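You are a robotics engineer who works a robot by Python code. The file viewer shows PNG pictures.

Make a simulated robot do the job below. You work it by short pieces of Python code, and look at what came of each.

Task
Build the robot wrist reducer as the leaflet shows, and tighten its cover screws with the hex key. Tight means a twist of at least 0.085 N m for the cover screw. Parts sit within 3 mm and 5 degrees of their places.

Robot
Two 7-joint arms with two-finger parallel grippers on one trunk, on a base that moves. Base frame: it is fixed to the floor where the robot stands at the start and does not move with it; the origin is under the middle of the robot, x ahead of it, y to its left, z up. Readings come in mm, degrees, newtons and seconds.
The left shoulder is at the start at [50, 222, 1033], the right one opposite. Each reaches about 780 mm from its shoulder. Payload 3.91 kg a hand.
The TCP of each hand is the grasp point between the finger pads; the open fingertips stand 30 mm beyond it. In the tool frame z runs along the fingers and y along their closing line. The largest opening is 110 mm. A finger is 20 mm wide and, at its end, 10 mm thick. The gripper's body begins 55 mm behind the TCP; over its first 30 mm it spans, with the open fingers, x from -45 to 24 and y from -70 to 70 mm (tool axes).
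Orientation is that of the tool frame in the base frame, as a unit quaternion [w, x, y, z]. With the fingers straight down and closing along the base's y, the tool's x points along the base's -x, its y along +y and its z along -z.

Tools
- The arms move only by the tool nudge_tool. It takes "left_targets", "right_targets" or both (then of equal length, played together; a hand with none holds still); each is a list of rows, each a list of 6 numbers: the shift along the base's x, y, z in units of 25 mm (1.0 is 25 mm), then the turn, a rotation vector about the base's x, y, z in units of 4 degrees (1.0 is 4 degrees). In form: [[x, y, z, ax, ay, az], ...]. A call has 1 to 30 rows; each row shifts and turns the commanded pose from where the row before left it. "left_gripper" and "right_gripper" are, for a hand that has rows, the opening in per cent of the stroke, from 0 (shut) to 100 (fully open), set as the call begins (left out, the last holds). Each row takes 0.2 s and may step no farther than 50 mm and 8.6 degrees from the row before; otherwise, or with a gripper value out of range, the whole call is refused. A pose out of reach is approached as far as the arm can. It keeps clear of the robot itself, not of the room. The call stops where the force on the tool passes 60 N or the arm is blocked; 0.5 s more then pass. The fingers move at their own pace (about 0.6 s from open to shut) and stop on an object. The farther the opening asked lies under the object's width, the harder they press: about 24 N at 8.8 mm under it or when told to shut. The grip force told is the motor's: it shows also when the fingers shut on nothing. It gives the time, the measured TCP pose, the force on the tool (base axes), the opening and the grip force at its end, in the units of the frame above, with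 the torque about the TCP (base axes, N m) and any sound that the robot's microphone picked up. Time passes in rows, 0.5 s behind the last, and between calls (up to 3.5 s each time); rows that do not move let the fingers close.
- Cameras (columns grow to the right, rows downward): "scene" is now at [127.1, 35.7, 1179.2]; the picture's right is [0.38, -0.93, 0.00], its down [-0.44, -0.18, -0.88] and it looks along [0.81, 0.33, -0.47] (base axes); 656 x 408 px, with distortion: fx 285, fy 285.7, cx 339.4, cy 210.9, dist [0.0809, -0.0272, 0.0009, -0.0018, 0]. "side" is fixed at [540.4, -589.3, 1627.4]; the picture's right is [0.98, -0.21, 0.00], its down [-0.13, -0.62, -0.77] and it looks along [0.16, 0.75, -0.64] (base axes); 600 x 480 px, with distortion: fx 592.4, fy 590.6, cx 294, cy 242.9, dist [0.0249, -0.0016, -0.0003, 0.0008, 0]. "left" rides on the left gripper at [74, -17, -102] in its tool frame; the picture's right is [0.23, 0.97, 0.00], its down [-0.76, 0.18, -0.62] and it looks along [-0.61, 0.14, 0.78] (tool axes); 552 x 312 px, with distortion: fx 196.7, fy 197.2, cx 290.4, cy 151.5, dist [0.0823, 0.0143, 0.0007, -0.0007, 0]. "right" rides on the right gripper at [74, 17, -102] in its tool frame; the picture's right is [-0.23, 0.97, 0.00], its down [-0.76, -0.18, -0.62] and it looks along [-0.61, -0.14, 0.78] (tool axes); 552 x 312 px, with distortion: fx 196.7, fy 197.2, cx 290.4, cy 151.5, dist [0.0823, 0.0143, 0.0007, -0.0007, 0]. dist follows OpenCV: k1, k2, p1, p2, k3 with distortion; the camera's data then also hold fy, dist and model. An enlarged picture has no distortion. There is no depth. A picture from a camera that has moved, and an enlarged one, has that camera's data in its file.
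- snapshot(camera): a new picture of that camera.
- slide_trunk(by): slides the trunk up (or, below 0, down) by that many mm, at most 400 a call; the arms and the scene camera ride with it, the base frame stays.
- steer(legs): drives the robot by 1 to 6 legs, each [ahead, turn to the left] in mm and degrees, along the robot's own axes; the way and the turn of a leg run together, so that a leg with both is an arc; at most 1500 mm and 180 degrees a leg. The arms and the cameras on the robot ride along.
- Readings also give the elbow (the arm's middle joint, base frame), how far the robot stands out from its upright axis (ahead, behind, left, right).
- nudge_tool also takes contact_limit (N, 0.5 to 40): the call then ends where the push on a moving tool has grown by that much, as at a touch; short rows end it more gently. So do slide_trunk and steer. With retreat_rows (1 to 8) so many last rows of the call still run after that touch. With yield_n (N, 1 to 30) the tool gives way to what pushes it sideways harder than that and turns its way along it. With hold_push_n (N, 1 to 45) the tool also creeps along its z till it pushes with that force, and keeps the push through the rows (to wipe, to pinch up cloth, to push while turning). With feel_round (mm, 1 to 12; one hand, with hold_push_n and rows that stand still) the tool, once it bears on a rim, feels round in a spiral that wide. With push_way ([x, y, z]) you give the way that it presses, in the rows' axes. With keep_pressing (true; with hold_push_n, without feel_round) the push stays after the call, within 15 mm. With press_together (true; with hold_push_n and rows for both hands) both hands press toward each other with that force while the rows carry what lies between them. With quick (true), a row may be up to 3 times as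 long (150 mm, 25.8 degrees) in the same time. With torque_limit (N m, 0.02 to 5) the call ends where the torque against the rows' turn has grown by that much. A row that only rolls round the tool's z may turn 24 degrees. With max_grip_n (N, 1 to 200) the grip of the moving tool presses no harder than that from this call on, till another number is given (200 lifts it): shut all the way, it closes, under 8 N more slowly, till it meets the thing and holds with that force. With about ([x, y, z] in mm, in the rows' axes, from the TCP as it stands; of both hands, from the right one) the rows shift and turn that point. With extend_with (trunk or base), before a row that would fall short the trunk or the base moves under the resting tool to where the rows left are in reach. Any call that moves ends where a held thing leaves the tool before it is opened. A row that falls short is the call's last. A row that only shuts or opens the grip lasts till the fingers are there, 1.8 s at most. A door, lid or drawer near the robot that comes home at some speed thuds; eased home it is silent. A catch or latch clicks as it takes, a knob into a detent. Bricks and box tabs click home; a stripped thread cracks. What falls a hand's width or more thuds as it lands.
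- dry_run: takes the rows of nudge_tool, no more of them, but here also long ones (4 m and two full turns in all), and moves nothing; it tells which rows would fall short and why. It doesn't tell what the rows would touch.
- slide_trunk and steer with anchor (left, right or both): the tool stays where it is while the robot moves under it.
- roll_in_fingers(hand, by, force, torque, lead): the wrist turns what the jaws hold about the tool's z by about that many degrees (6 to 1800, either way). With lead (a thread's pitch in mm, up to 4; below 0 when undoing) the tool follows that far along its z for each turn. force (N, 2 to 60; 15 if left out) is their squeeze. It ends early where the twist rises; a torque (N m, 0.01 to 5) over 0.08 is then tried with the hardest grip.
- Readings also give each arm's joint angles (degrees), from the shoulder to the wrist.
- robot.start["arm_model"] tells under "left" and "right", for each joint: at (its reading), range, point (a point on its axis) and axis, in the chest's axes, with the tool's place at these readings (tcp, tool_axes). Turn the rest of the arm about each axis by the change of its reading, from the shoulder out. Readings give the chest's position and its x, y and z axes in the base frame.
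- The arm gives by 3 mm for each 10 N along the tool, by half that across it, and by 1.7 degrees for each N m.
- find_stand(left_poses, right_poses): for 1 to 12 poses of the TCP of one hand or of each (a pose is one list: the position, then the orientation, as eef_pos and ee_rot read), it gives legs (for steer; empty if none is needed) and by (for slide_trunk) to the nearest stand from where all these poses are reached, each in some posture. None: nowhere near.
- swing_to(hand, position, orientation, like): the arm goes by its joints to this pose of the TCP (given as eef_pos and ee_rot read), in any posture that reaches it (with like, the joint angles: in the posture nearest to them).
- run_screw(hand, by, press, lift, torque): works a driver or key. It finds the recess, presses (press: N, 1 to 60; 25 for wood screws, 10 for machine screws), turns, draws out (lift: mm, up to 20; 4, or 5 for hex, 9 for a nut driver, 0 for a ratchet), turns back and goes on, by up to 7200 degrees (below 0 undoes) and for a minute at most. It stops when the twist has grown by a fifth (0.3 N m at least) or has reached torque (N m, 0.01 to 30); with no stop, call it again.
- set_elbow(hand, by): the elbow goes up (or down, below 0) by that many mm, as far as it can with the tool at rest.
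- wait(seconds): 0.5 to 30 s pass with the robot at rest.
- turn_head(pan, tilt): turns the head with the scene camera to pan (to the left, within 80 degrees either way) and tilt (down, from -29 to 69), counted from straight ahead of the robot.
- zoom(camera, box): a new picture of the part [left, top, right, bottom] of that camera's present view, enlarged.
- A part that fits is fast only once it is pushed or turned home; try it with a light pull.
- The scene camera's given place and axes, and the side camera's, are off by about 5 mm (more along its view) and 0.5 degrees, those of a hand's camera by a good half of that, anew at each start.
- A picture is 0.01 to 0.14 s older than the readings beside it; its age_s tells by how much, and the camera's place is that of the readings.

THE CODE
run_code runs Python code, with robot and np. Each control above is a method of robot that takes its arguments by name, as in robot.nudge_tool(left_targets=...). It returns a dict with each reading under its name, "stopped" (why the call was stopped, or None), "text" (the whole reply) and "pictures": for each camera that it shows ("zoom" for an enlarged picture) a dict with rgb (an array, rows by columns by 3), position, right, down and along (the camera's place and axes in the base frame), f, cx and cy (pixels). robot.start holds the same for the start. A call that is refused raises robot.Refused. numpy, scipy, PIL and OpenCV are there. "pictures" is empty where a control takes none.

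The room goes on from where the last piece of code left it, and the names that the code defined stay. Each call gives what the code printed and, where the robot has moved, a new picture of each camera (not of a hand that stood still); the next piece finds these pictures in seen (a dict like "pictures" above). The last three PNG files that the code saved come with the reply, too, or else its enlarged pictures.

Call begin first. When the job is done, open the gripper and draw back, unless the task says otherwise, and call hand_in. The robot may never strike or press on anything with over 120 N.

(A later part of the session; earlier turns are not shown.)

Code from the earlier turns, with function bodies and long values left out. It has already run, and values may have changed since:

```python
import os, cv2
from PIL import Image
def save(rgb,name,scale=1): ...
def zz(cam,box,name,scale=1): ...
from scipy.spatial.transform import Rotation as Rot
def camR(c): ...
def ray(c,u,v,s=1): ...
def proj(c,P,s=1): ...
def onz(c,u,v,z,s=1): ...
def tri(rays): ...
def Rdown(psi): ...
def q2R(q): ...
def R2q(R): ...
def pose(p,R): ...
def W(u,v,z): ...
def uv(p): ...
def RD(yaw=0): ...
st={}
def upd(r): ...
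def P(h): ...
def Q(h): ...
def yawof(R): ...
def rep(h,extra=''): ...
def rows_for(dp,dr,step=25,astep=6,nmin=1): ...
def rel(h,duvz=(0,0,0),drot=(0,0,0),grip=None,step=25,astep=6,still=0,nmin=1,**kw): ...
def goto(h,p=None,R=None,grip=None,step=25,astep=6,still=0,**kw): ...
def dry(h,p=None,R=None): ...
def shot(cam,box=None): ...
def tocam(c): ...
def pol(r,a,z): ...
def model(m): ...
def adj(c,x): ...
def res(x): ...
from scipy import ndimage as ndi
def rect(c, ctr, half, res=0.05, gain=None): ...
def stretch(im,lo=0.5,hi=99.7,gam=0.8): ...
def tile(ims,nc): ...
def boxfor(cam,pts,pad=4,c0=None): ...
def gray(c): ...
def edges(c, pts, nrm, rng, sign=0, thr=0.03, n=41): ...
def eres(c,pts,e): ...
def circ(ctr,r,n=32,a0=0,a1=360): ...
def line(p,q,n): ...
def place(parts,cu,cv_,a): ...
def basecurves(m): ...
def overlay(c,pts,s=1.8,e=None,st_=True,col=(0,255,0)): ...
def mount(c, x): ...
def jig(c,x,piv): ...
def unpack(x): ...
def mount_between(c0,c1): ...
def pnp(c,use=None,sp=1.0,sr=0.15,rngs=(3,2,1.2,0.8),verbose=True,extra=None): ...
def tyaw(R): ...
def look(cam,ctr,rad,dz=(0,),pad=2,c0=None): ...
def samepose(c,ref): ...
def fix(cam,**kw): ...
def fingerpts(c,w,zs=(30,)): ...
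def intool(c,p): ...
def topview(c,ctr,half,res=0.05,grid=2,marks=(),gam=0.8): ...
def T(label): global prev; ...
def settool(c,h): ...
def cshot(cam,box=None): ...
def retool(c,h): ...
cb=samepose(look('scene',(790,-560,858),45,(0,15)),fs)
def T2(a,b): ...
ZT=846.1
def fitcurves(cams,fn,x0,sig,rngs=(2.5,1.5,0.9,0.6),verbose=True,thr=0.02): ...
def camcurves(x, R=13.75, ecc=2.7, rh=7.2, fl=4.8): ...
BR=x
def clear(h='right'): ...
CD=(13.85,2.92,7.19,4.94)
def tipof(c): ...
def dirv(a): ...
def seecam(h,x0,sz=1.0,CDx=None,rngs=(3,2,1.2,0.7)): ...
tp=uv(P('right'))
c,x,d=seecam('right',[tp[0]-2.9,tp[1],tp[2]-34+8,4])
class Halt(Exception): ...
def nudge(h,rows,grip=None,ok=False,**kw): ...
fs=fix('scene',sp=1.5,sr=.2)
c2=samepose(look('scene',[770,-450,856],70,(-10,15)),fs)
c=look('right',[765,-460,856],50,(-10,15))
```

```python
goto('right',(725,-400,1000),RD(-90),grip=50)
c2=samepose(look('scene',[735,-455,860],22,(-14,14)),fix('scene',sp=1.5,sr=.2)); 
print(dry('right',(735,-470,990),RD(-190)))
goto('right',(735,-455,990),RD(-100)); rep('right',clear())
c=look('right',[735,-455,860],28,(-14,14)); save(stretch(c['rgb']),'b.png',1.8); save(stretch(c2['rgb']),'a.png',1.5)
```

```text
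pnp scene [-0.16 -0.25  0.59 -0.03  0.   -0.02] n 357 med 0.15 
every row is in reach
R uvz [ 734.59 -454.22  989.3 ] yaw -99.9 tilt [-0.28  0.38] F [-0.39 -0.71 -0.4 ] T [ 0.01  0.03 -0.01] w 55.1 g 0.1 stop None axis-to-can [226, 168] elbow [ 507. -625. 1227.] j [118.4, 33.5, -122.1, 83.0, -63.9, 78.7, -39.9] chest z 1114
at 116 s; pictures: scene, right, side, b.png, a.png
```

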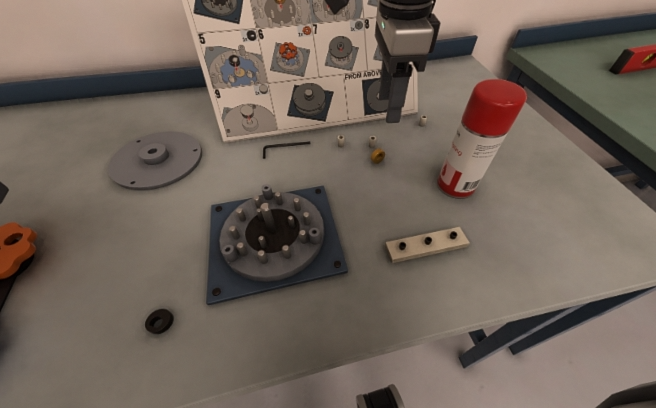

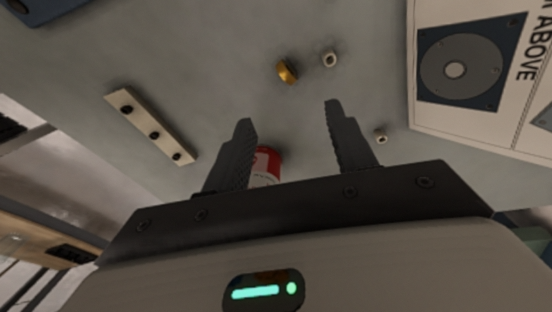

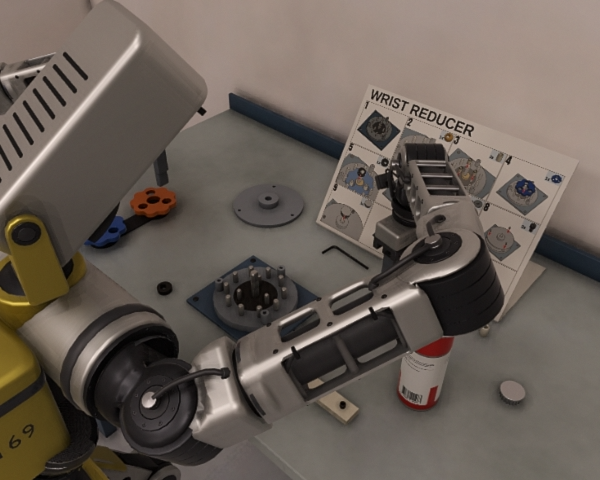

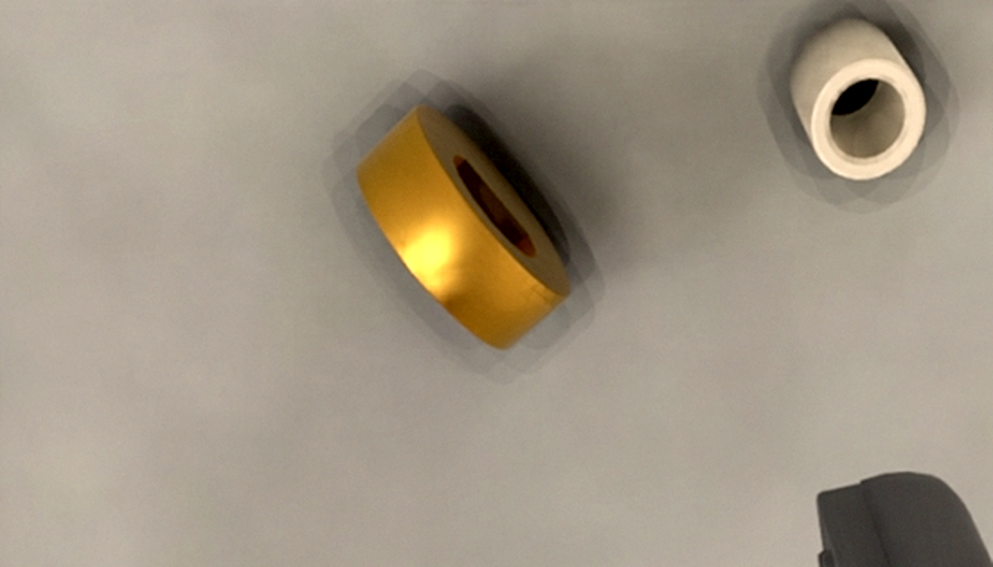

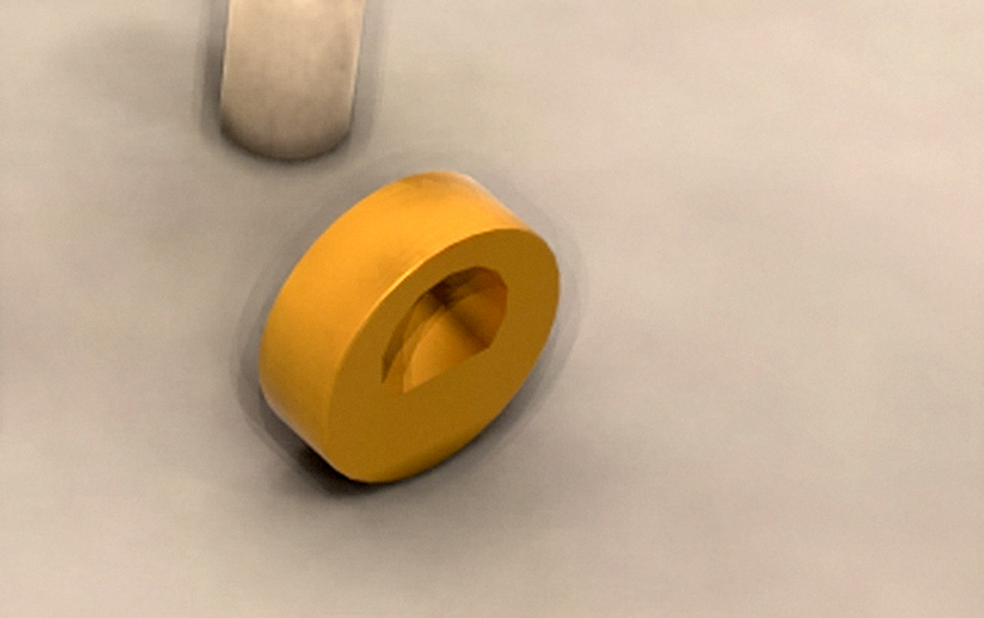

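```python
def edges(c,pts,nrm,rng,sign=0,thr=0.03,n=41,tang=None):
    g=gray(c); t=np.linspace(-rng,rng,n)
    q=proj(c,(pts[:,None,:]+t[None,:,None]*nrm[:,None,:]).reshape(-1,3)).reshape(len(pts),n,2)
    Hh,Ww=g.shape[:2]; inside=((q[...,0]>2)&(q[...,0]<Ww-3)&(q[...,1]>2)&(q[...,1]<Hh-3)).all(1)
    I=np.stack([ndi.map_coordinates(g[...,k],[q[...,1],q[...,0]],order=1) for k in range(3)],-1)
    I=np.exp(I); ref=I.mean((1,2),keepdims=True)
    ds=np.linalg.norm(q[:,-1]-q[:,0],axis=1)/(n-1)
    D=ndi.gaussian_filter1d(I/ref,1.2,axis=1,order=1,mode='nearest')/(ds[:,None,None]+1e-9)
    sign=np.broadcast_to(sign,len(pts))[:,None]
    Sg=np.where(sign==0,np.linalg.norm(D,axis=2)/1.732,sign*D.mean(2))
    k=Sg[:,2:-2].argmax(1)+2; i=np.arange(len(pts)); a,b,d=Sg[i,k-1],Sg[i,k],Sg[i,k+1]
    ok=inside&(b>thr)&(b>=a)&(b>=d)
    off=np.clip(0.5*(a-d)/(a-2*b+d-1e-12),-.5,.5); tt=-rng+(k+off)*2*rng/(n-1)
    pm=pts+tt[:,None]*nrm
    if tang is None:
        tang=np.cross(nrm,[0,0,1.]); vert=np.linalg.norm(tang,axis=1)<0.1; tang[vert]=[1,0,0]
    qm=proj(c,pm); tq=proj(c,pm+0.1*tang)-qm; nq=np.c_[tq[:,1],-tq[:,0]]; nq/=np.linalg.norm(nq,axis=1,keepdims=True)+1e-12
    sc=np.linalg.norm(pm-c['position'],axis=1)/c['f']
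    return dict(q=qm,n=nq*sc[:,None],ok=ok,t=tt,s=b,p=pm)
cS=c2; cH=c
print(onz(cH,420,107,ZT+14,1.8),onz(cH,570,293,ZT+14,1.8),onz(cH,360,180,ZT+14,1.8),onz(cH,503,348,ZT+14,1.8))
print(onz(cS,444,355,ZT+13.85,1.5))
goto('right',(745,-430,985),RD(-165)); rep('right',clear())
c=look('right',[738,-452,860],28,(-14,14)); save(stretch(c['rgb']),'b.png',1.8); cH2=c
```

```text
[ 734.65 -431.8   860.1 ] [ 742.82 -458.71  860.1 ] [ 724.64 -436.43  860.1 ] [ 732.47 -461.82  860.1 ]
[ 730.21 -449.91  859.95]
R uvz [ 744.7  -431.07  984.3 ] yaw -165.1 tilt [-0.38 -0.16] F [-0.86  0.86  0.5 ] T [-0.02  0.   -0.02] w 55.1 g 0.1 stop None axis-to-can [224, 174] elbow [ 520. -599. 1236.] j [118.9, 27.6, -125.3, 79.2, -60.1, 76.7, 25.0] chest z 1114
at 118 s; pictures: scene, right, side, b.png
```

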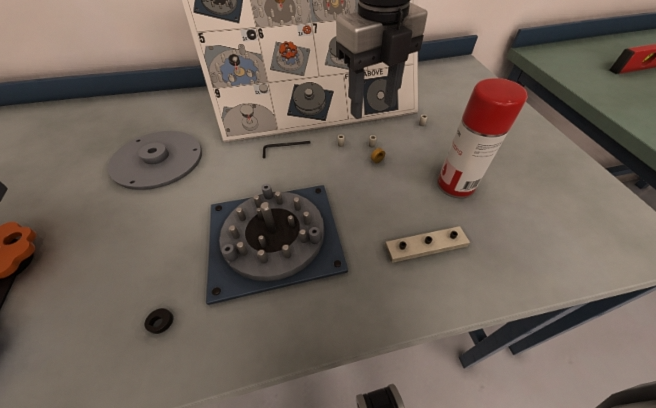

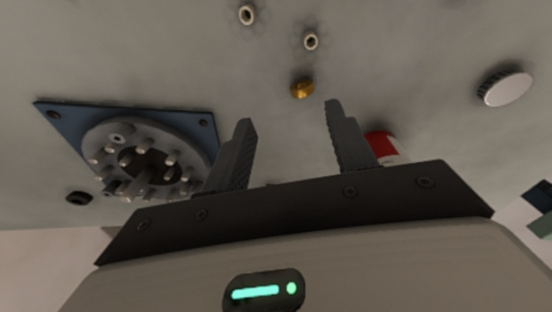

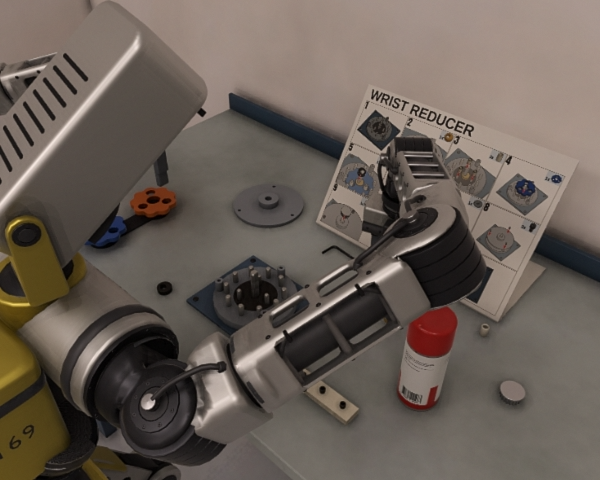

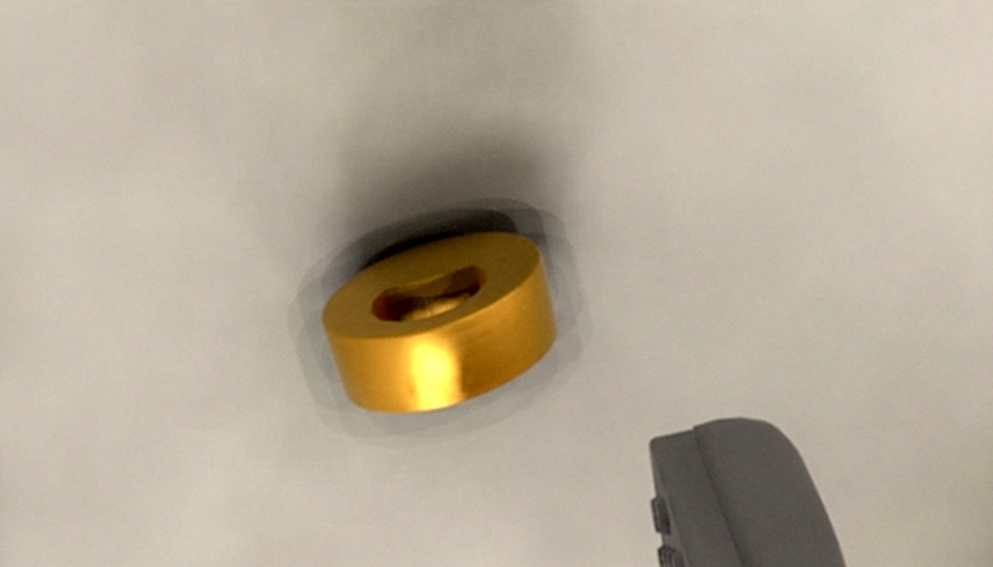

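```python
import glob
fl=sorted(glob.glob('*zoom.png'),key=os.path.getmtime); print(os.getcwd(),fl[-22:])
ims=[np.array(Image.open(f).convert('RGB')) for f in fl[-20:]]
ims=[cv2.resize(i,(276,158)) for i in ims]
for i,f in zip(ims,fl[-20:]): cv2.putText(i,f,(2,14),0,.5,(0,255,0))
save(tile(ims,4),'a.png')
```

```text
/workdir/runs/start0 []
Traceback (most recent call last):
  File "code40", line 7, in <module>
    save(tile(ims,4),'a.png')
         ~~~~^^^^^^^
  File "code17", line 12, in tile
    h=max(i.shape[0] for i in ims); w=max(i.shape[1] for i in ims); nr=-(-len(ims)//nc)
ValueError: max() iterable argument is empty
at 118 s; pictures: none, as the robot has not moved
```

```python
fl=sorted(glob.glob('**/*.png',recursive=True),key=os.path.getmtime); print(len(fl),fl[-30:])
save(tile([topview(cb,[BR[0]+2.9,BR[1],BR[2]],16,0.04,grid=0,gam=1)],1),'a.png')
im=rect(cb,[BR[0]+2.9,BR[1],BR[2]],16,0.04)[...,0]; hp=ndi.gaussian_filter(im,4)-ndi.gaussian_filter(im,30)
save(np.clip(128+hp*25,0,255),'b.png')
```

```text
310 ['pics/344_right.png', 'pics/303_right.png', 'pics/193_right.png', 'pics/178_right.png', 'pics/017_zoom.png', 'pics/120_right.png', 'pics/194_zoom.png', 'pics/229_right.png', 'pics/002_zoom.png', 'pics/322_scene.png', 'pics/327_zoom.png', 'pics/298_zoom.png', 'pics/020_right.png', 'pics/209_zoom.png', 'pics/334_scene.png', 'pics/166_right.png', 'pics/225_left.png', 'pics/015_zoom.png', 'pics/187_right.png', 'pics/124_zoom.png', 'pics/035_scene.png', 'pics/000_side.png', 'pics/126_right.png', 'pics/274_left.png', 'pics/086_zoom.png', 'pics/238_right.png', 'leaf.png', 'c.png', 'a.png', 'b.png']
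at 118 s; pictures: a.png, b.png
```

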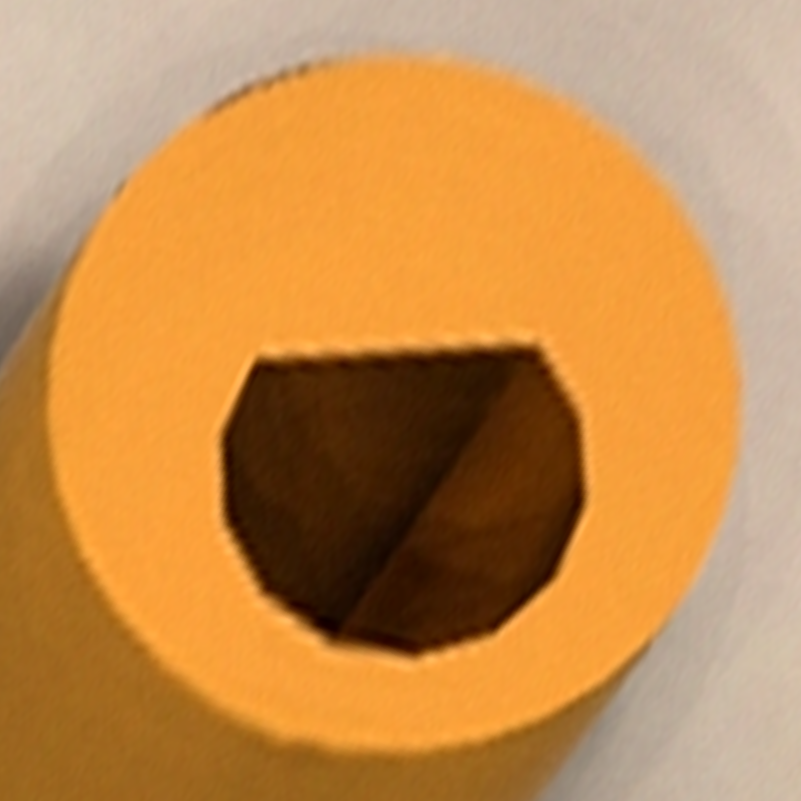

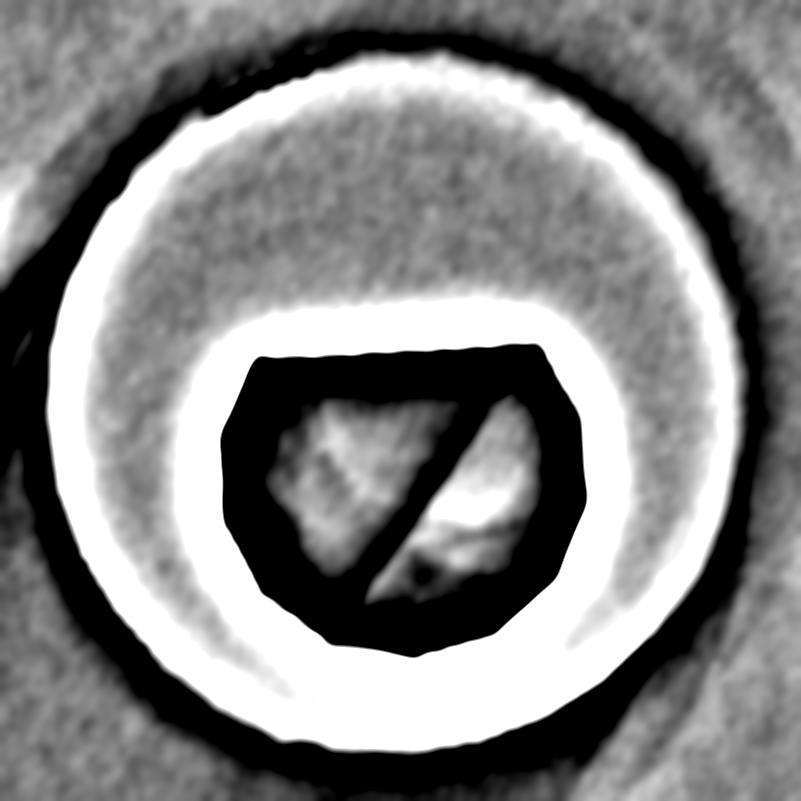

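```python
fl=sorted(glob.glob('pics/*zoom.png')); print(fl[-20:])
ims=[np.array(Image.open(f).convert('RGB')) for f in fl[-20:]]
ims=[cv2.resize(i,(276,158)) for i in ims]
for i,f in zip(ims,fl[-20:]): cv2.putText(i,f,(2,14),0,.5,(0,255,0))
save(tile(ims,4),'a.png')
```

```text
['pics/266_zoom.png', 'pics/269_zoom.png', 'pics/276_zoom.png', 'pics/278_zoom.png', 'pics/280_zoom.png', 'pics/282_zoom.png', 'pics/296_zoom.png', 'pics/298_zoom.png', 'pics/300_zoom.png', 'pics/304_zoom.png', 'pics/307_zoom.png', 'pics/311_zoom.png', 'pics/315_zoom.png', 'pics/325_zoom.png', 'pics/327_zoom.png', 'pics/329_zoom.png', 'pics/333_zoom.png', 'pics/335_zoom.png', 'pics/339_zoom.png', 'pics/343_zoom.png']
at 118 s; pictures: a.png
```

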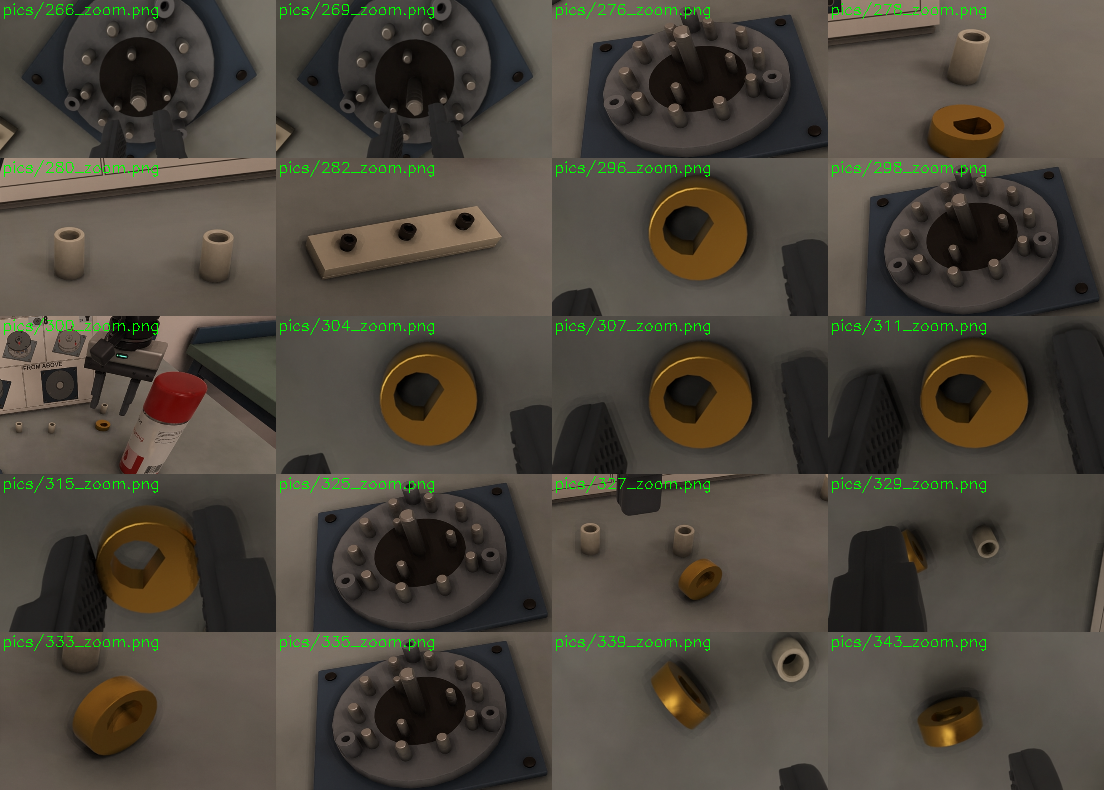

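```python
def enh(rgb,k=14):
    g=rgb.astype(np.float32)[...,:2].sum(2)/2; m=(rgb[...,0].astype(float)>1.8*rgb[...,2])
    md=ndi.median_filter(g,15); hp=ndi.gaussian_filter(g-md,0.9)
    return np.repeat(np.clip(128+hp*k,0,255).astype(np.uint8)[...,None],3,2)
ims=[]
for n in('307','311','315'):
    a=np.array(Image.open('pics/%s_zoom.png'%n).convert('RGB'))[20:300,160:440]
    ims+= [cv2.resize(enh(a,45),None,fx=1.5,fy=1.5,interpolation=cv2.INTER_CUBIC)]
for n in('307','311','315'):
    a=np.array(Image.open('pics/%s_zoom.png'%n).convert('RGB'))[20:300,160:440]
    ims+= [cv2.resize(stretch(a,gam=1),None,fx=1.5,fy=1.5,interpolation=cv2.INTER_CUBIC)]
save(tile(ims,3),'a.png')
```

```text
at 118 s; pictures: a.png
```

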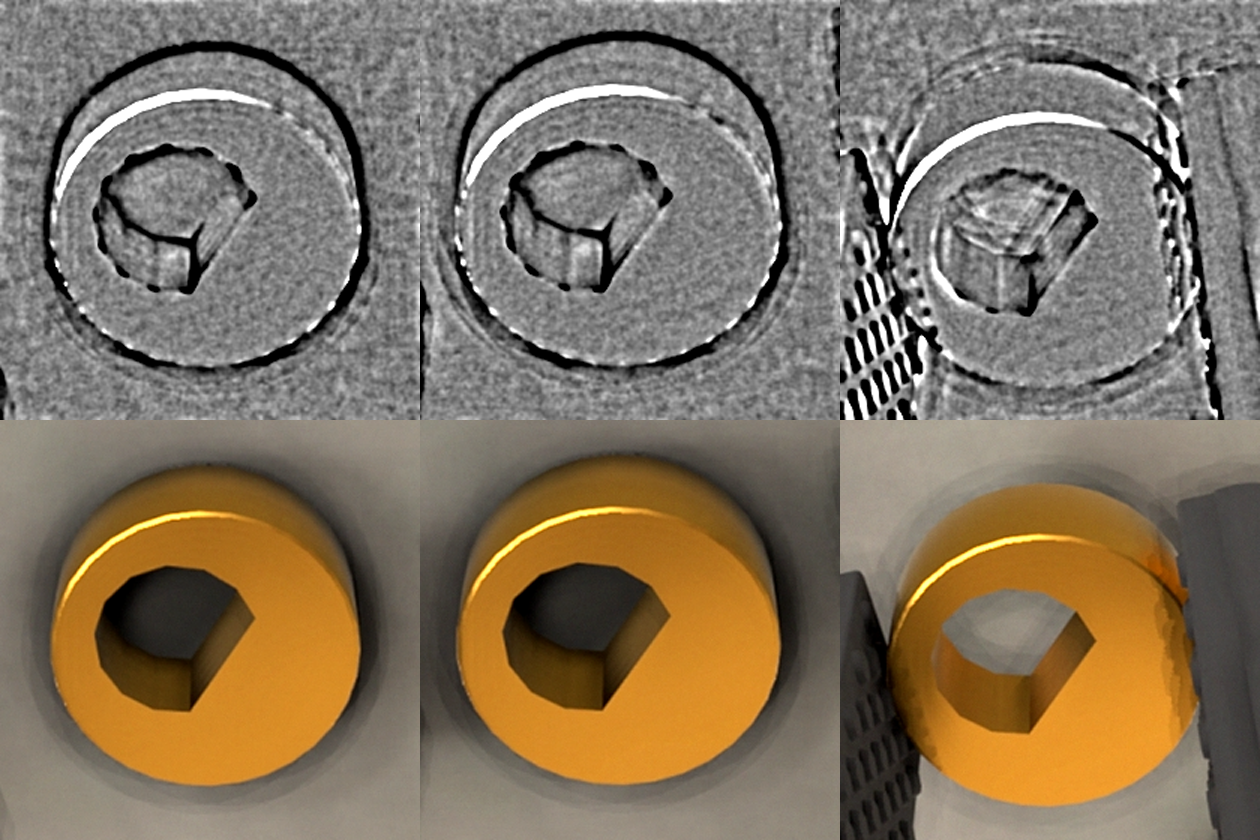

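```python
im=Image.open('pics/307_zoom.png'); print(im.info)
```

```text
{}
at 118 s; pictures: none, as the robot has not moved
```

```python
def ld(n): return np.array(Image.open('pics/%s_zoom.png'%n).convert('RGB'))
def topmask(a,er=9):
    r=a[...,0].astype(float); rs=ndi.gaussian_filter(r,1); m=(rs>0.88*np.percentile(rs[a[...,0]>1.8*a[...,2]],70))&(a[...,0]>1.8*a[...,2])
    l,n=ndi.label(m); m=l==np.argmax(np.bincount(l.ravel())[1:])+1
    return ndi.binary_erosion(m,iterations=er),m
def hpm(a,m,s1=0.8,s2=4):
    g=a.astype(np.float32)[...,:2].sum(2)/2; mf=m.astype(np.float32)
    f=lambda s: ndi.gaussian_filter(g*mf,s)/(ndi.gaussian_filter(mf,s)+1e-6)
    return (f(s1)-f(s2))*mf
A=ld('311'); mA,fA=topmask(A); hA=hpm(A,mA); out=[hA]
for n in('307','304','296'):
    B=ld(n); mB,fB=topmask(B)
    ca=np.array(ndi.center_of_mass(fA))[::-1]; cb_=np.array(ndi.center_of_mass(fB))[::-1]; s=np.sqrt(fB.sum()/fA.sum())
    Hm=np.array([[s,0,cb_[0]-s*ca[0]],[0,s,cb_[1]-s*ca[1]],[0,0,1]],np.float32)
    _,Hm=cv2.findTransformECC(ndi.gaussian_filter(fA.astype(np.float32),2),ndi.gaussian_filter(fB.astype(np.float32),2),Hm,cv2.MOTION_HOMOGRAPHY,(3,200,1e-7),None,1)
    hB=cv2.warpPerspective(hpm(B,mB).astype(np.float32),Hm,A.shape[1::-1],flags=cv2.INTER_LINEAR|cv2.WARP_INVERSE_MAP); out.append(hB)
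    m=ndi.binary_erosion(mA,iterations=4)
    print(n,m.sum(),[round(float(np.corrcoef(hA[m],np.roll(hB,k,0)[m])[0,1]),2) for k in range(-5,6)])
save(np.clip(128+np.mean(out,0)[20:300,160:440]*150,0,255),'a.png',3)
```

```text
307 8477 [0.04, 0.07, 0.09, 0.09, 0.07, 0.05, 0.03, 0.01, 0.0, 0.0, 0.0]
304 8477 [-0.04, -0.03, -0.02, 0.0, 0.01, 0.01, 0.01, 0.01, 0.01, 0.01, -0.01]
296 8477 [-0.02, 0.0, 0.03, 0.05, 0.05, 0.03, 0.01, -0.01, -0.01, 0.01, 0.02]
at 118 s; pictures: a.png
```

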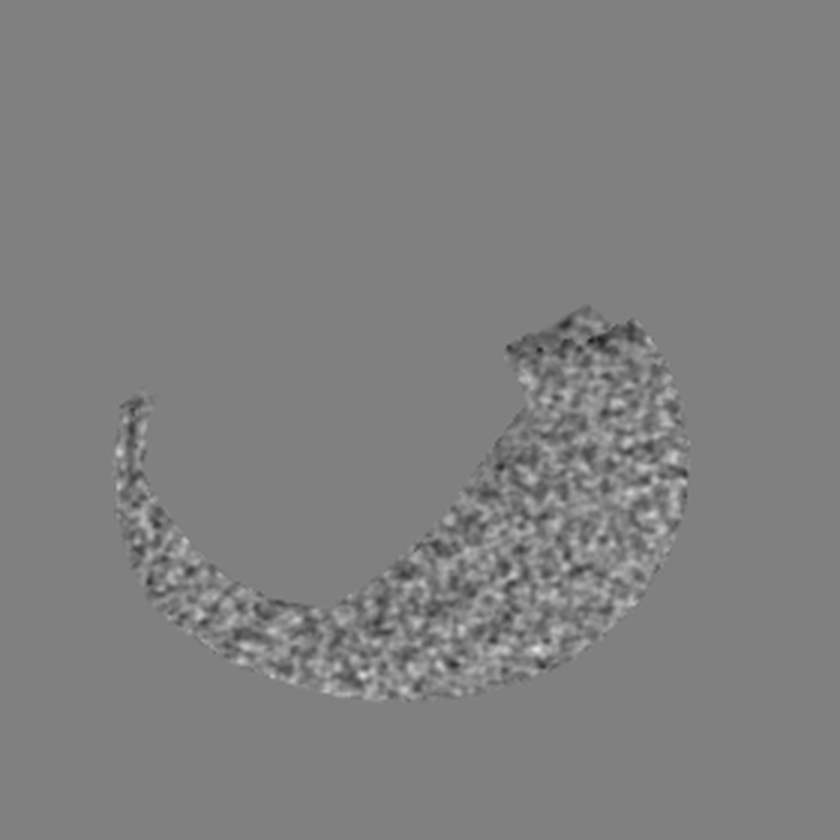

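```python
cc0=np.array([734.5,-448,0])+21*dirv(17)
goto('right',(cc0[0],cc0[1],960),RD(-73),grip=0)
goto('right',(cc0[0],cc0[1],915),RD(-73),still=1); rep('right',clear())
c=look('right',[735,-448,862],35,(-14,14)); print(tipof(c)); save(c['rgb'],'a.png',1.5)
```

```text
R uvz [ 757.48 -443.09  915.2 ] yaw -73.0 tilt [-0.09 -0.07] F [ 0.06  0.08 -0.5 ] T [-0.02 -0.01  0.01] w 0.0 g 0.0 stop None axis-to-can [168, 110] elbow [ 534. -608. 1178.] j [106.2, 30.6, -118.4, 77.4, -71.3, 74.3, -66.2] chest z 1112
[ 757.53 -442.76  881.82]
at 123 s; pictures: scene, right, side, a.png
```

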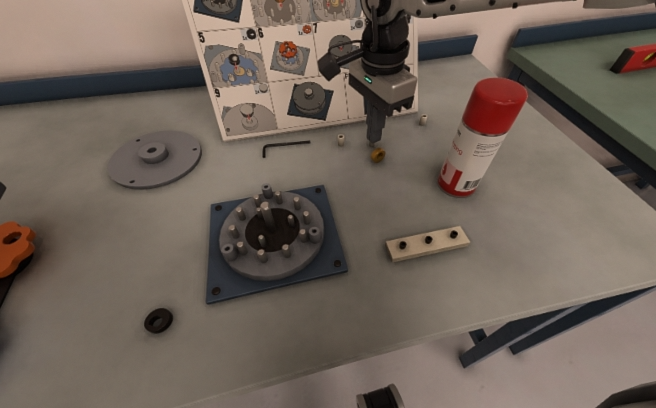

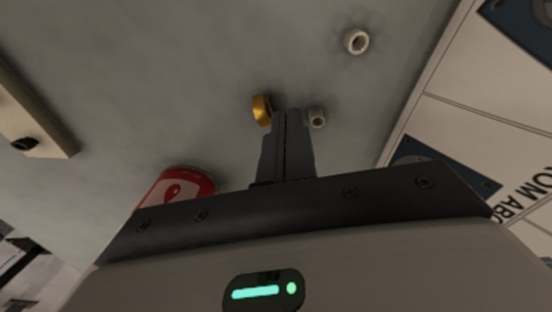

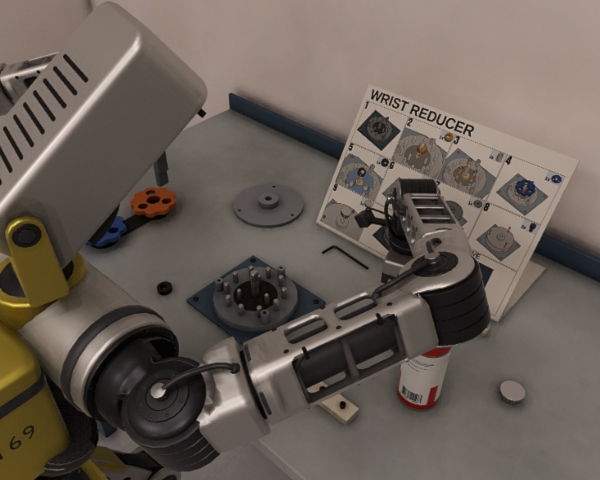

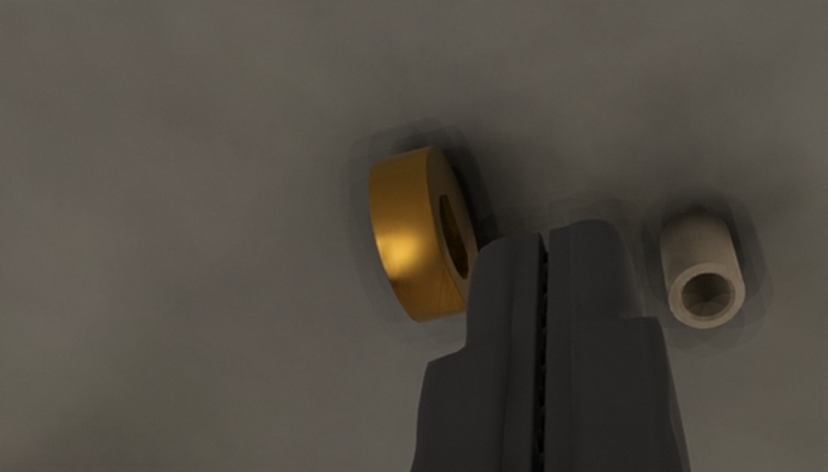

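```python
rel('right',(-3,0,-13.5),contact_limit=3)
d=-20*dirv(17); rel('right',d,step=1.5,contact_limit=4,still=2); rep('right')
rel('right',(0,0,30),grip=None); rel('right',grip=45,nmin=3)
```

```text
R uvz [ 731.66 -446.81  902.6 ] yaw -73.0 tilt [-0.09 -0.07] F [ 0.55 -0.27  0.5 ] T [0.02 0.02 0.02] w 0.0 g 0.1 stop None
at 130 s; pictures: scene, right, side
```

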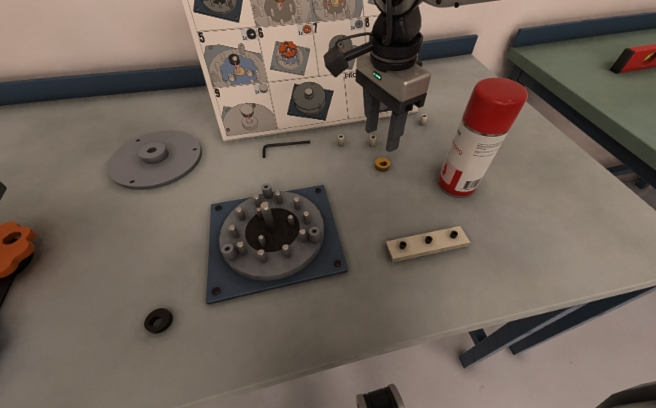

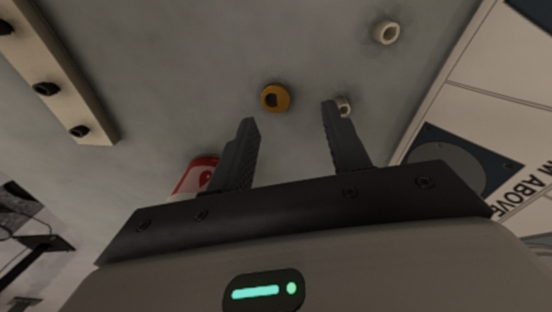

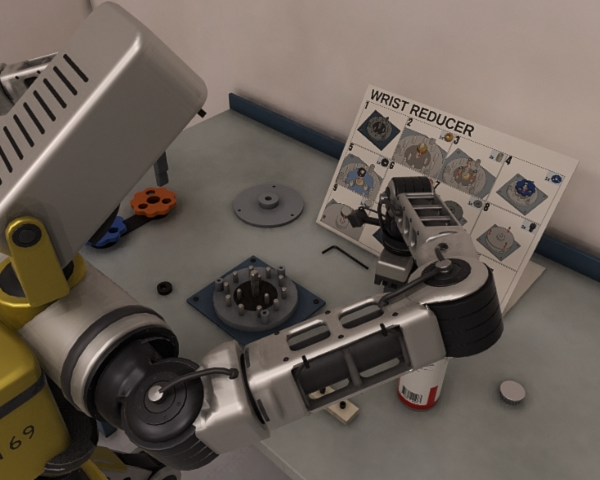

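```python
c=cshot('right'); p=onz(c,275,98,856); print(p)
c,x,d=seecam('right',[p[0]-2.8,p[1]-.8,856,17],rngs=(4,3,2,1.2,.7)); save(overlay(c,camcurves(x,*CD)[0]),'a.png')
XC=x.copy(); oc=x[:3]+2.92*dirv(x[3])
goto('right',(oc[0],oc[1],935),RD(x[3])); rep('right',clear())
c,x,d=seecam('right',XC); save(c['rgb'],'b.png',1.8)
```

```text
[ 717.26 -446.57  856.  ]
fit [ 714.64 -449.08  856.69    8.8 ] [(106, 0.06)]
outer centre - tip [-13.25  -2.99 -42.57] flat-yaw 81.8
R uvz [ 718.8  -447.92  933.4 ] yaw 8.9 tilt [-0.08  0.14] F [-0.29 -0.41  0.  ] T [ 0.01  0.   -0.01] w 50.0 g 0.1 stop None axis-to-can [185, 113] elbow [ 514. -646. 1175.] j [107.0, 38.2, -112.5, 89.7, -76.2, 78.6, -141.5] chest z 1111
fit [ 713.95 -449.14  856.88    7.12] [(106, 0.06)]
outer centre - tip [ -2.06  -1.8  -44.01] flat-yaw -2.0
at 133 s; pictures: scene, right, side, a.png, b.png
```

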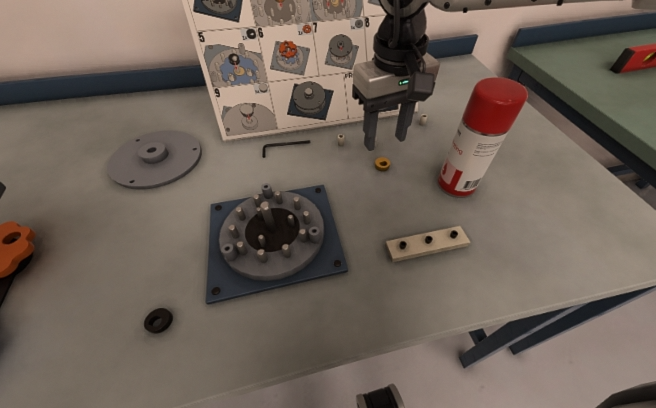

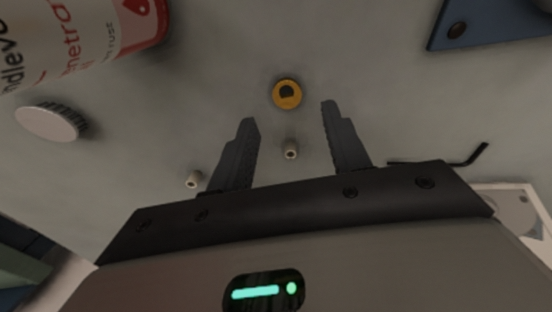

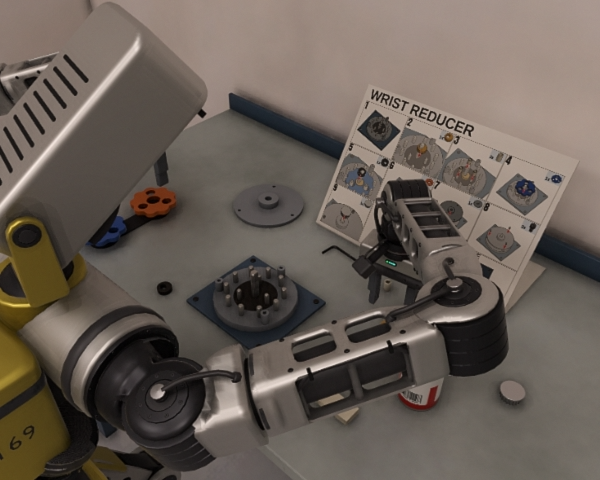

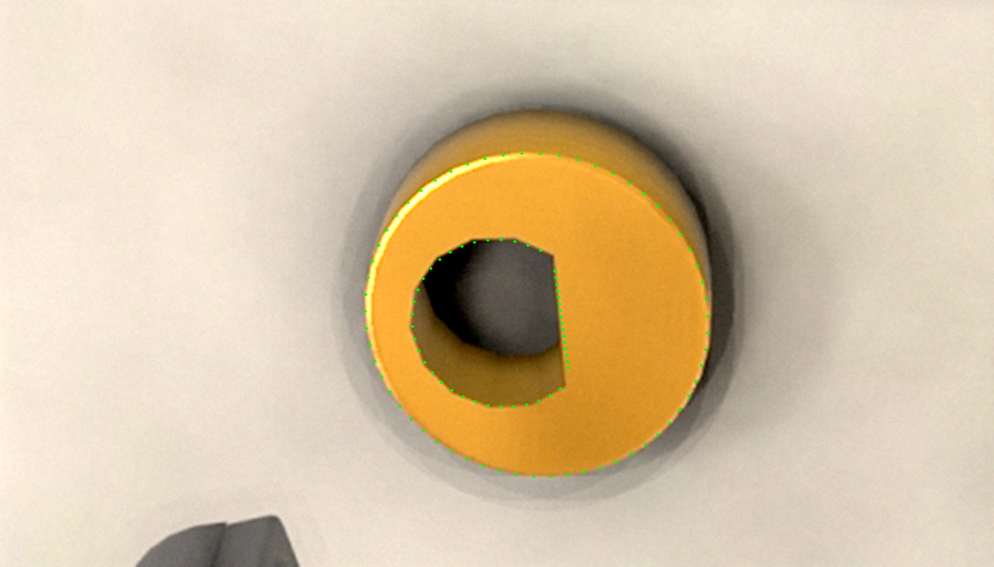

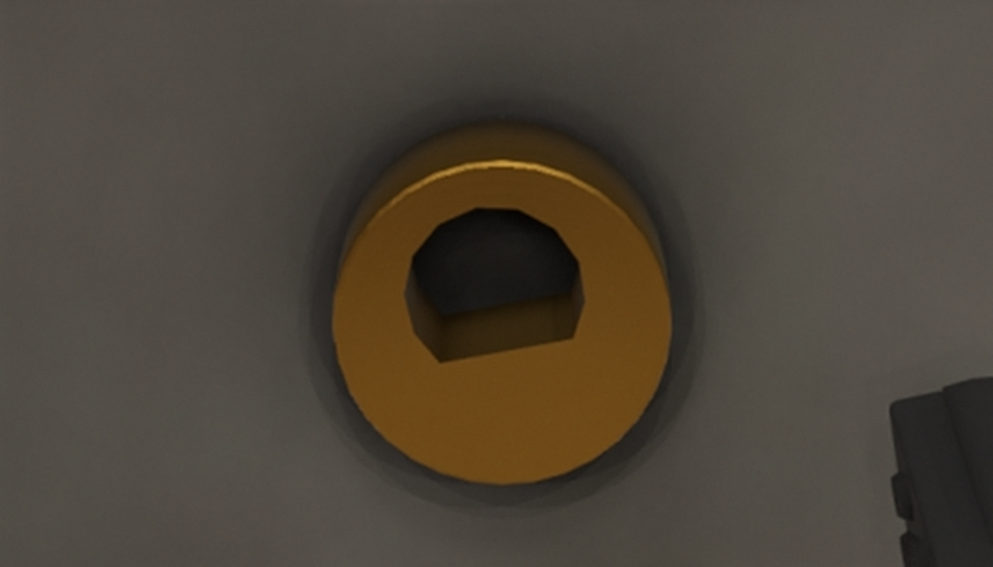

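```python
def tilted(cur,piv,tx,ty):
    Rm=Rot.from_rotvec(np.radians([tx,ty,0])).as_matrix()
    return ((cur[0]-piv)@Rm.T+piv,cur[1]@Rm.T)+tuple(cur[2:])
def cat(*cs): return tuple(np.concatenate([c[i] for c in cs]) for i in range(3))
def facing(c,p): d=c['position']-p; return np.degrees(np.arctan2(d[1],d[0]))
def arc(ctr,r,a,span,n,sign=0): p,N=circ(ctr,r,n,a-span,a+span); return p,N,np.full(n,sign)
HC=9.9
def camfull(x,c,CDx):
    oc=x[:3]+CDx[1]*dirv(x[3]); a=facing(c,oc)
    cur=cat(camcurves(x[:4],*CDx),arc(oc-[0,0,HC],CDx[0],a,50,24))
    return tilted(cur,x[:3],x[4],x[5])
def heldcam(h,rel0,CDx=None,c=None,rngs=(2,1.2,.7,.5),pic=None):
    # rel0: (outer centre minus tip in uvz), flat minus yaw
    CDx=CD if CDx is None else CDx
    if c is None: c0=cshot(h); c=look(h,tipof(c0)+[0,0,5],20,c0=c0)
    a=tyaw(c['tR'])+rel0[3]; oc=tipof(c)+np.array(rel0[:3]); x0=np.r_[oc-CDx[1]*dirv(a),a,0,0]
    x=fitcurves([c],lambda x:camfull(x,c,CDx),x0,[2,2,2,5,5,5],rngs=rngs,verbose=False)
    oc=x[:3]+CDx[1]*dirv(x[3]); d=oc-tipof(c)
    print('held: centre-tip',d,'flat-yaw %.1f'%(x[3]-tyaw(c['tR'])),'tilt',x[4:],'w',st[h+'_grip_width'],'t',st['clock'])
    if pic: save(overlay(c,camfull(x,c,CDx)[0]),pic)
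    return c,x,np.r_[d,x[3]-tyaw(c['tR'])]
upd(robot.set_elbow(hand='right',by=25))
c,x,d=seecam('right',XC)
rel('right',(d[0],d[1],d[2]+3),(0,0,x[3]-tyaw(c['tR'])),grip=38,contact_limit=5,still=1); rep('right',clear())
c,x,d=seecam('right',XC)
rel('right',(d[0],d[1],d[2]-9.6),contact_limit=3,step=3,still=1,ok=True); rep('right',clear())
c,x,d=seecam('right',XC); r0=np.r_[d,0]
heldcam('right',r0)
rel('right',grip=0,max_grip_n=200,nmin=3); rep('right')
heldcam('right',r0)
rel('right',(0,0,2.5),still=1); rep('right')
for i in range(5):
    c,x,r0=heldcam('right',r0,pic='a.png'); upd(robot.wait(seconds=2))
```

```text
fit [ 714.41 -449.91  857.98    6.63] [(106, 0.07)]
outer centre - tip [ -1.47  -2.11 -44.24] flat-yaw -2.2
R uvz [ 715.44 -450.19  891.3 ] yaw 6.9 tilt [-0.14 -0.08] F [0.25 0.69 0.7 ] T [ 0.    0.   -0.01] w 42.0 g 0.1 stop None axis-to-can [188, 89] elbow [ 516. -631. 1185.] j [108.6, 35.4, -123.8, 89.8, -73.4, 68.2, -140.2] chest z 1115
fit [ 714.28 -448.66  856.98    6.93] [(106, 0.06)]
outer centre - tip [-0.16  0.5  -1.28] flat-yaw 0.1
R uvz [ 716.93 -449.66  882.8 ] yaw 6.9 tilt [-0.14 -0.08] F [ 0.3  -0.09  0.  ] T [ 0.02 -0.03  0.  ] w 42.0 g 0.1 stop None axis-to-can [181, 81] elbow [ 520. -634. 1178.] j [107.5, 35.2, -124.0, 89.5, -74.1, 67.2, -140.0] chest z 1115
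fit [ 714.54 -448.7   856.82    7.21] [(106, 0.06)]
outer centre - tip [-0.05  0.37  7.99] flat-yaw 0.3
held: centre-tip [-0.13  0.34  8.13] flat-yaw 0.2 tilt [-0.16  0.34] w 42.0 t 136.9
R uvz [ 716.85 -449.6   882.4 ] yaw 6.9 tilt [-0.14 -0.08] F [-0.65 -0.39 -0.4 ] T [ 0.01  0.   -0.02] w 26.9 g 24.1 stop None 
held: centre-tip [0.24 0.17 7.99] flat-yaw -0.4 tilt [ 0.41 -0.2 ] w 26.9 t 137.9
R uvz [ 717.6  -451.12  885.4 ] yaw 6.9 tilt [-0.14 -0.08] F [ 0.16 -0.12  0.1 ] T [-0.   -0.02  0.03] w 26.9 g 24.4 stop None 
held: centre-tip [0.33 0.18 7.89] flat-yaw -0.6 tilt [ 0.16 -0.12] w 26.9 t 138.5
held: centre-tip [0.36 0.18 7.82] flat-yaw -0.6 tilt [ 0.09 -0.14] w 26.9 t 140.5
held: centre-tip [0.34 0.18 7.84] flat-yaw -0.6 tilt [ 0.02 -0.25] w 26.9 t 142.5
held: centre-tip [0.35 0.19 7.86] flat-yaw -0.5 tilt [ 0.06 -0.09] w 26.9 t 144.5
held: centre-tip [0.34 0.19 7.86] flat-yaw -0.5 tilt [-0.04 -0.12] w 26.9 t 146.5
at 149 s; pictures: scene, right, side, a.png
```

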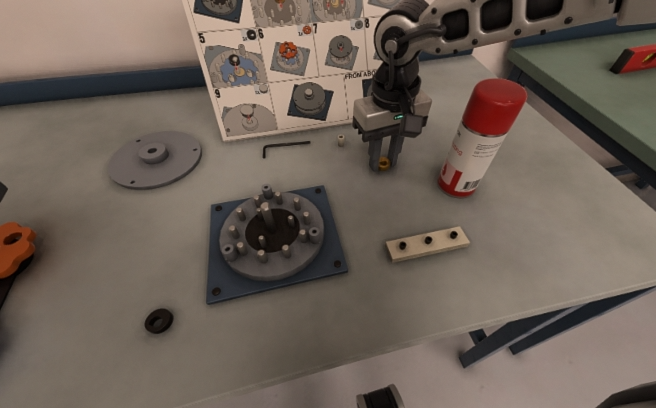

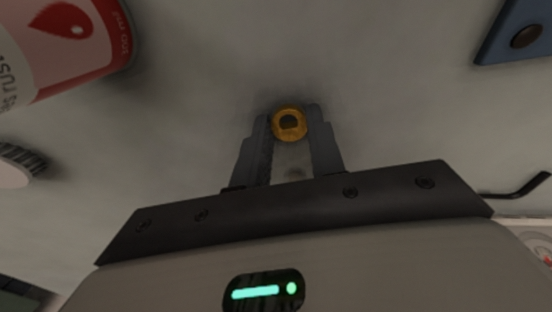

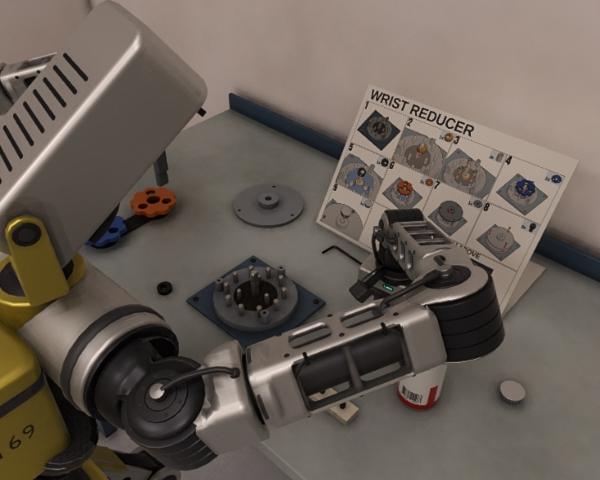

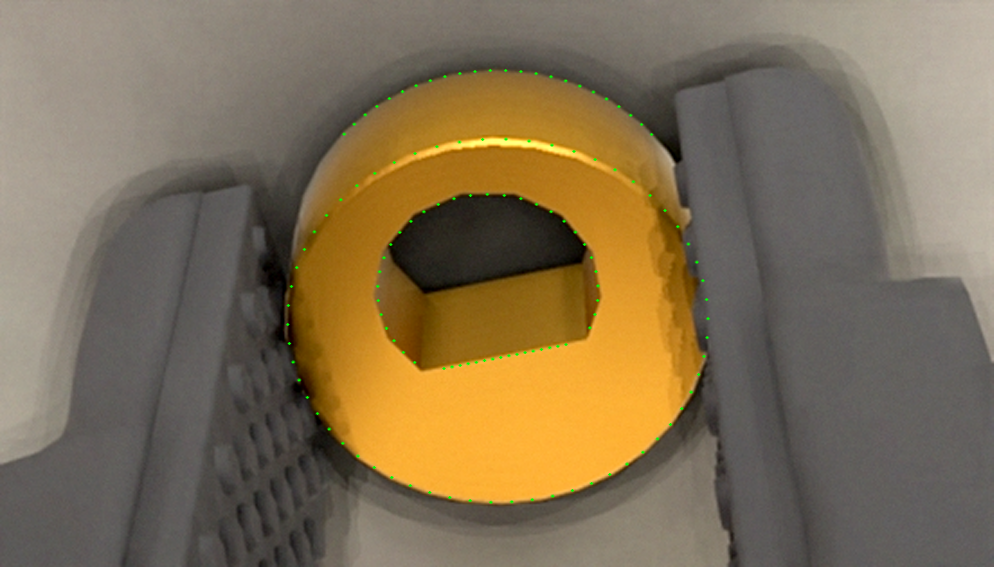

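```python
rel('right',(0,0,2))
for i in range(2):
    rel('right',(0,40,0),(0,0,-12),step=20); c,x,r0=heldcam('right',r0)
    rel('right',(0,-40,0),(0,0,12),step=20); c,x,r0=heldcam('right',r0)
rel('right',(10,45,0),(0,0,-30),step=10,astep=4); c,x,r0=heldcam('right',r0,pic='a.png'); rep('right',clear())
```

```text
held: centre-tip [0.35 0.13 7.88] flat-yaw -0.9 tilt [ 0.3  -0.39] w 26.9 t 149.9
held: centre-tip [0.27 0.21 7.9 ] flat-yaw -0.7 tilt [ 0.34 -0.33] w 26.9 t 150.6
held: centre-tip [0.21 0.19 8.16] flat-yaw -0.6 tilt [-0.   -0.55] w 26.9 t 151.5
held: centre-tip [0.26 0.23 7.9 ] flat-yaw -0.4 tilt [ 0.37 -0.48] w 26.9 t 152.2
held: centre-tip [0.33 0.12 8.1 ] flat-yaw -0.6 tilt [-0.03 -0.39] w 26.9 t 154.3
R uvz [ 727.32 -404.17  886.8 ] yaw -23.4 tilt [ 0.1  -0.06] F [ 0.24 -0.18 -0.2 ] T [-0.01 -0.01 -0.02] w 26.9 g 23.5 stop None axis-to-can [173, 107] elbow [ 540. -592. 1188.] j [108.2, 26.6, -125.3, 85.4, -69.9, 65.7, -107.4] chest z 1114
at 154 s; pictures: scene, right, side, a.png
```

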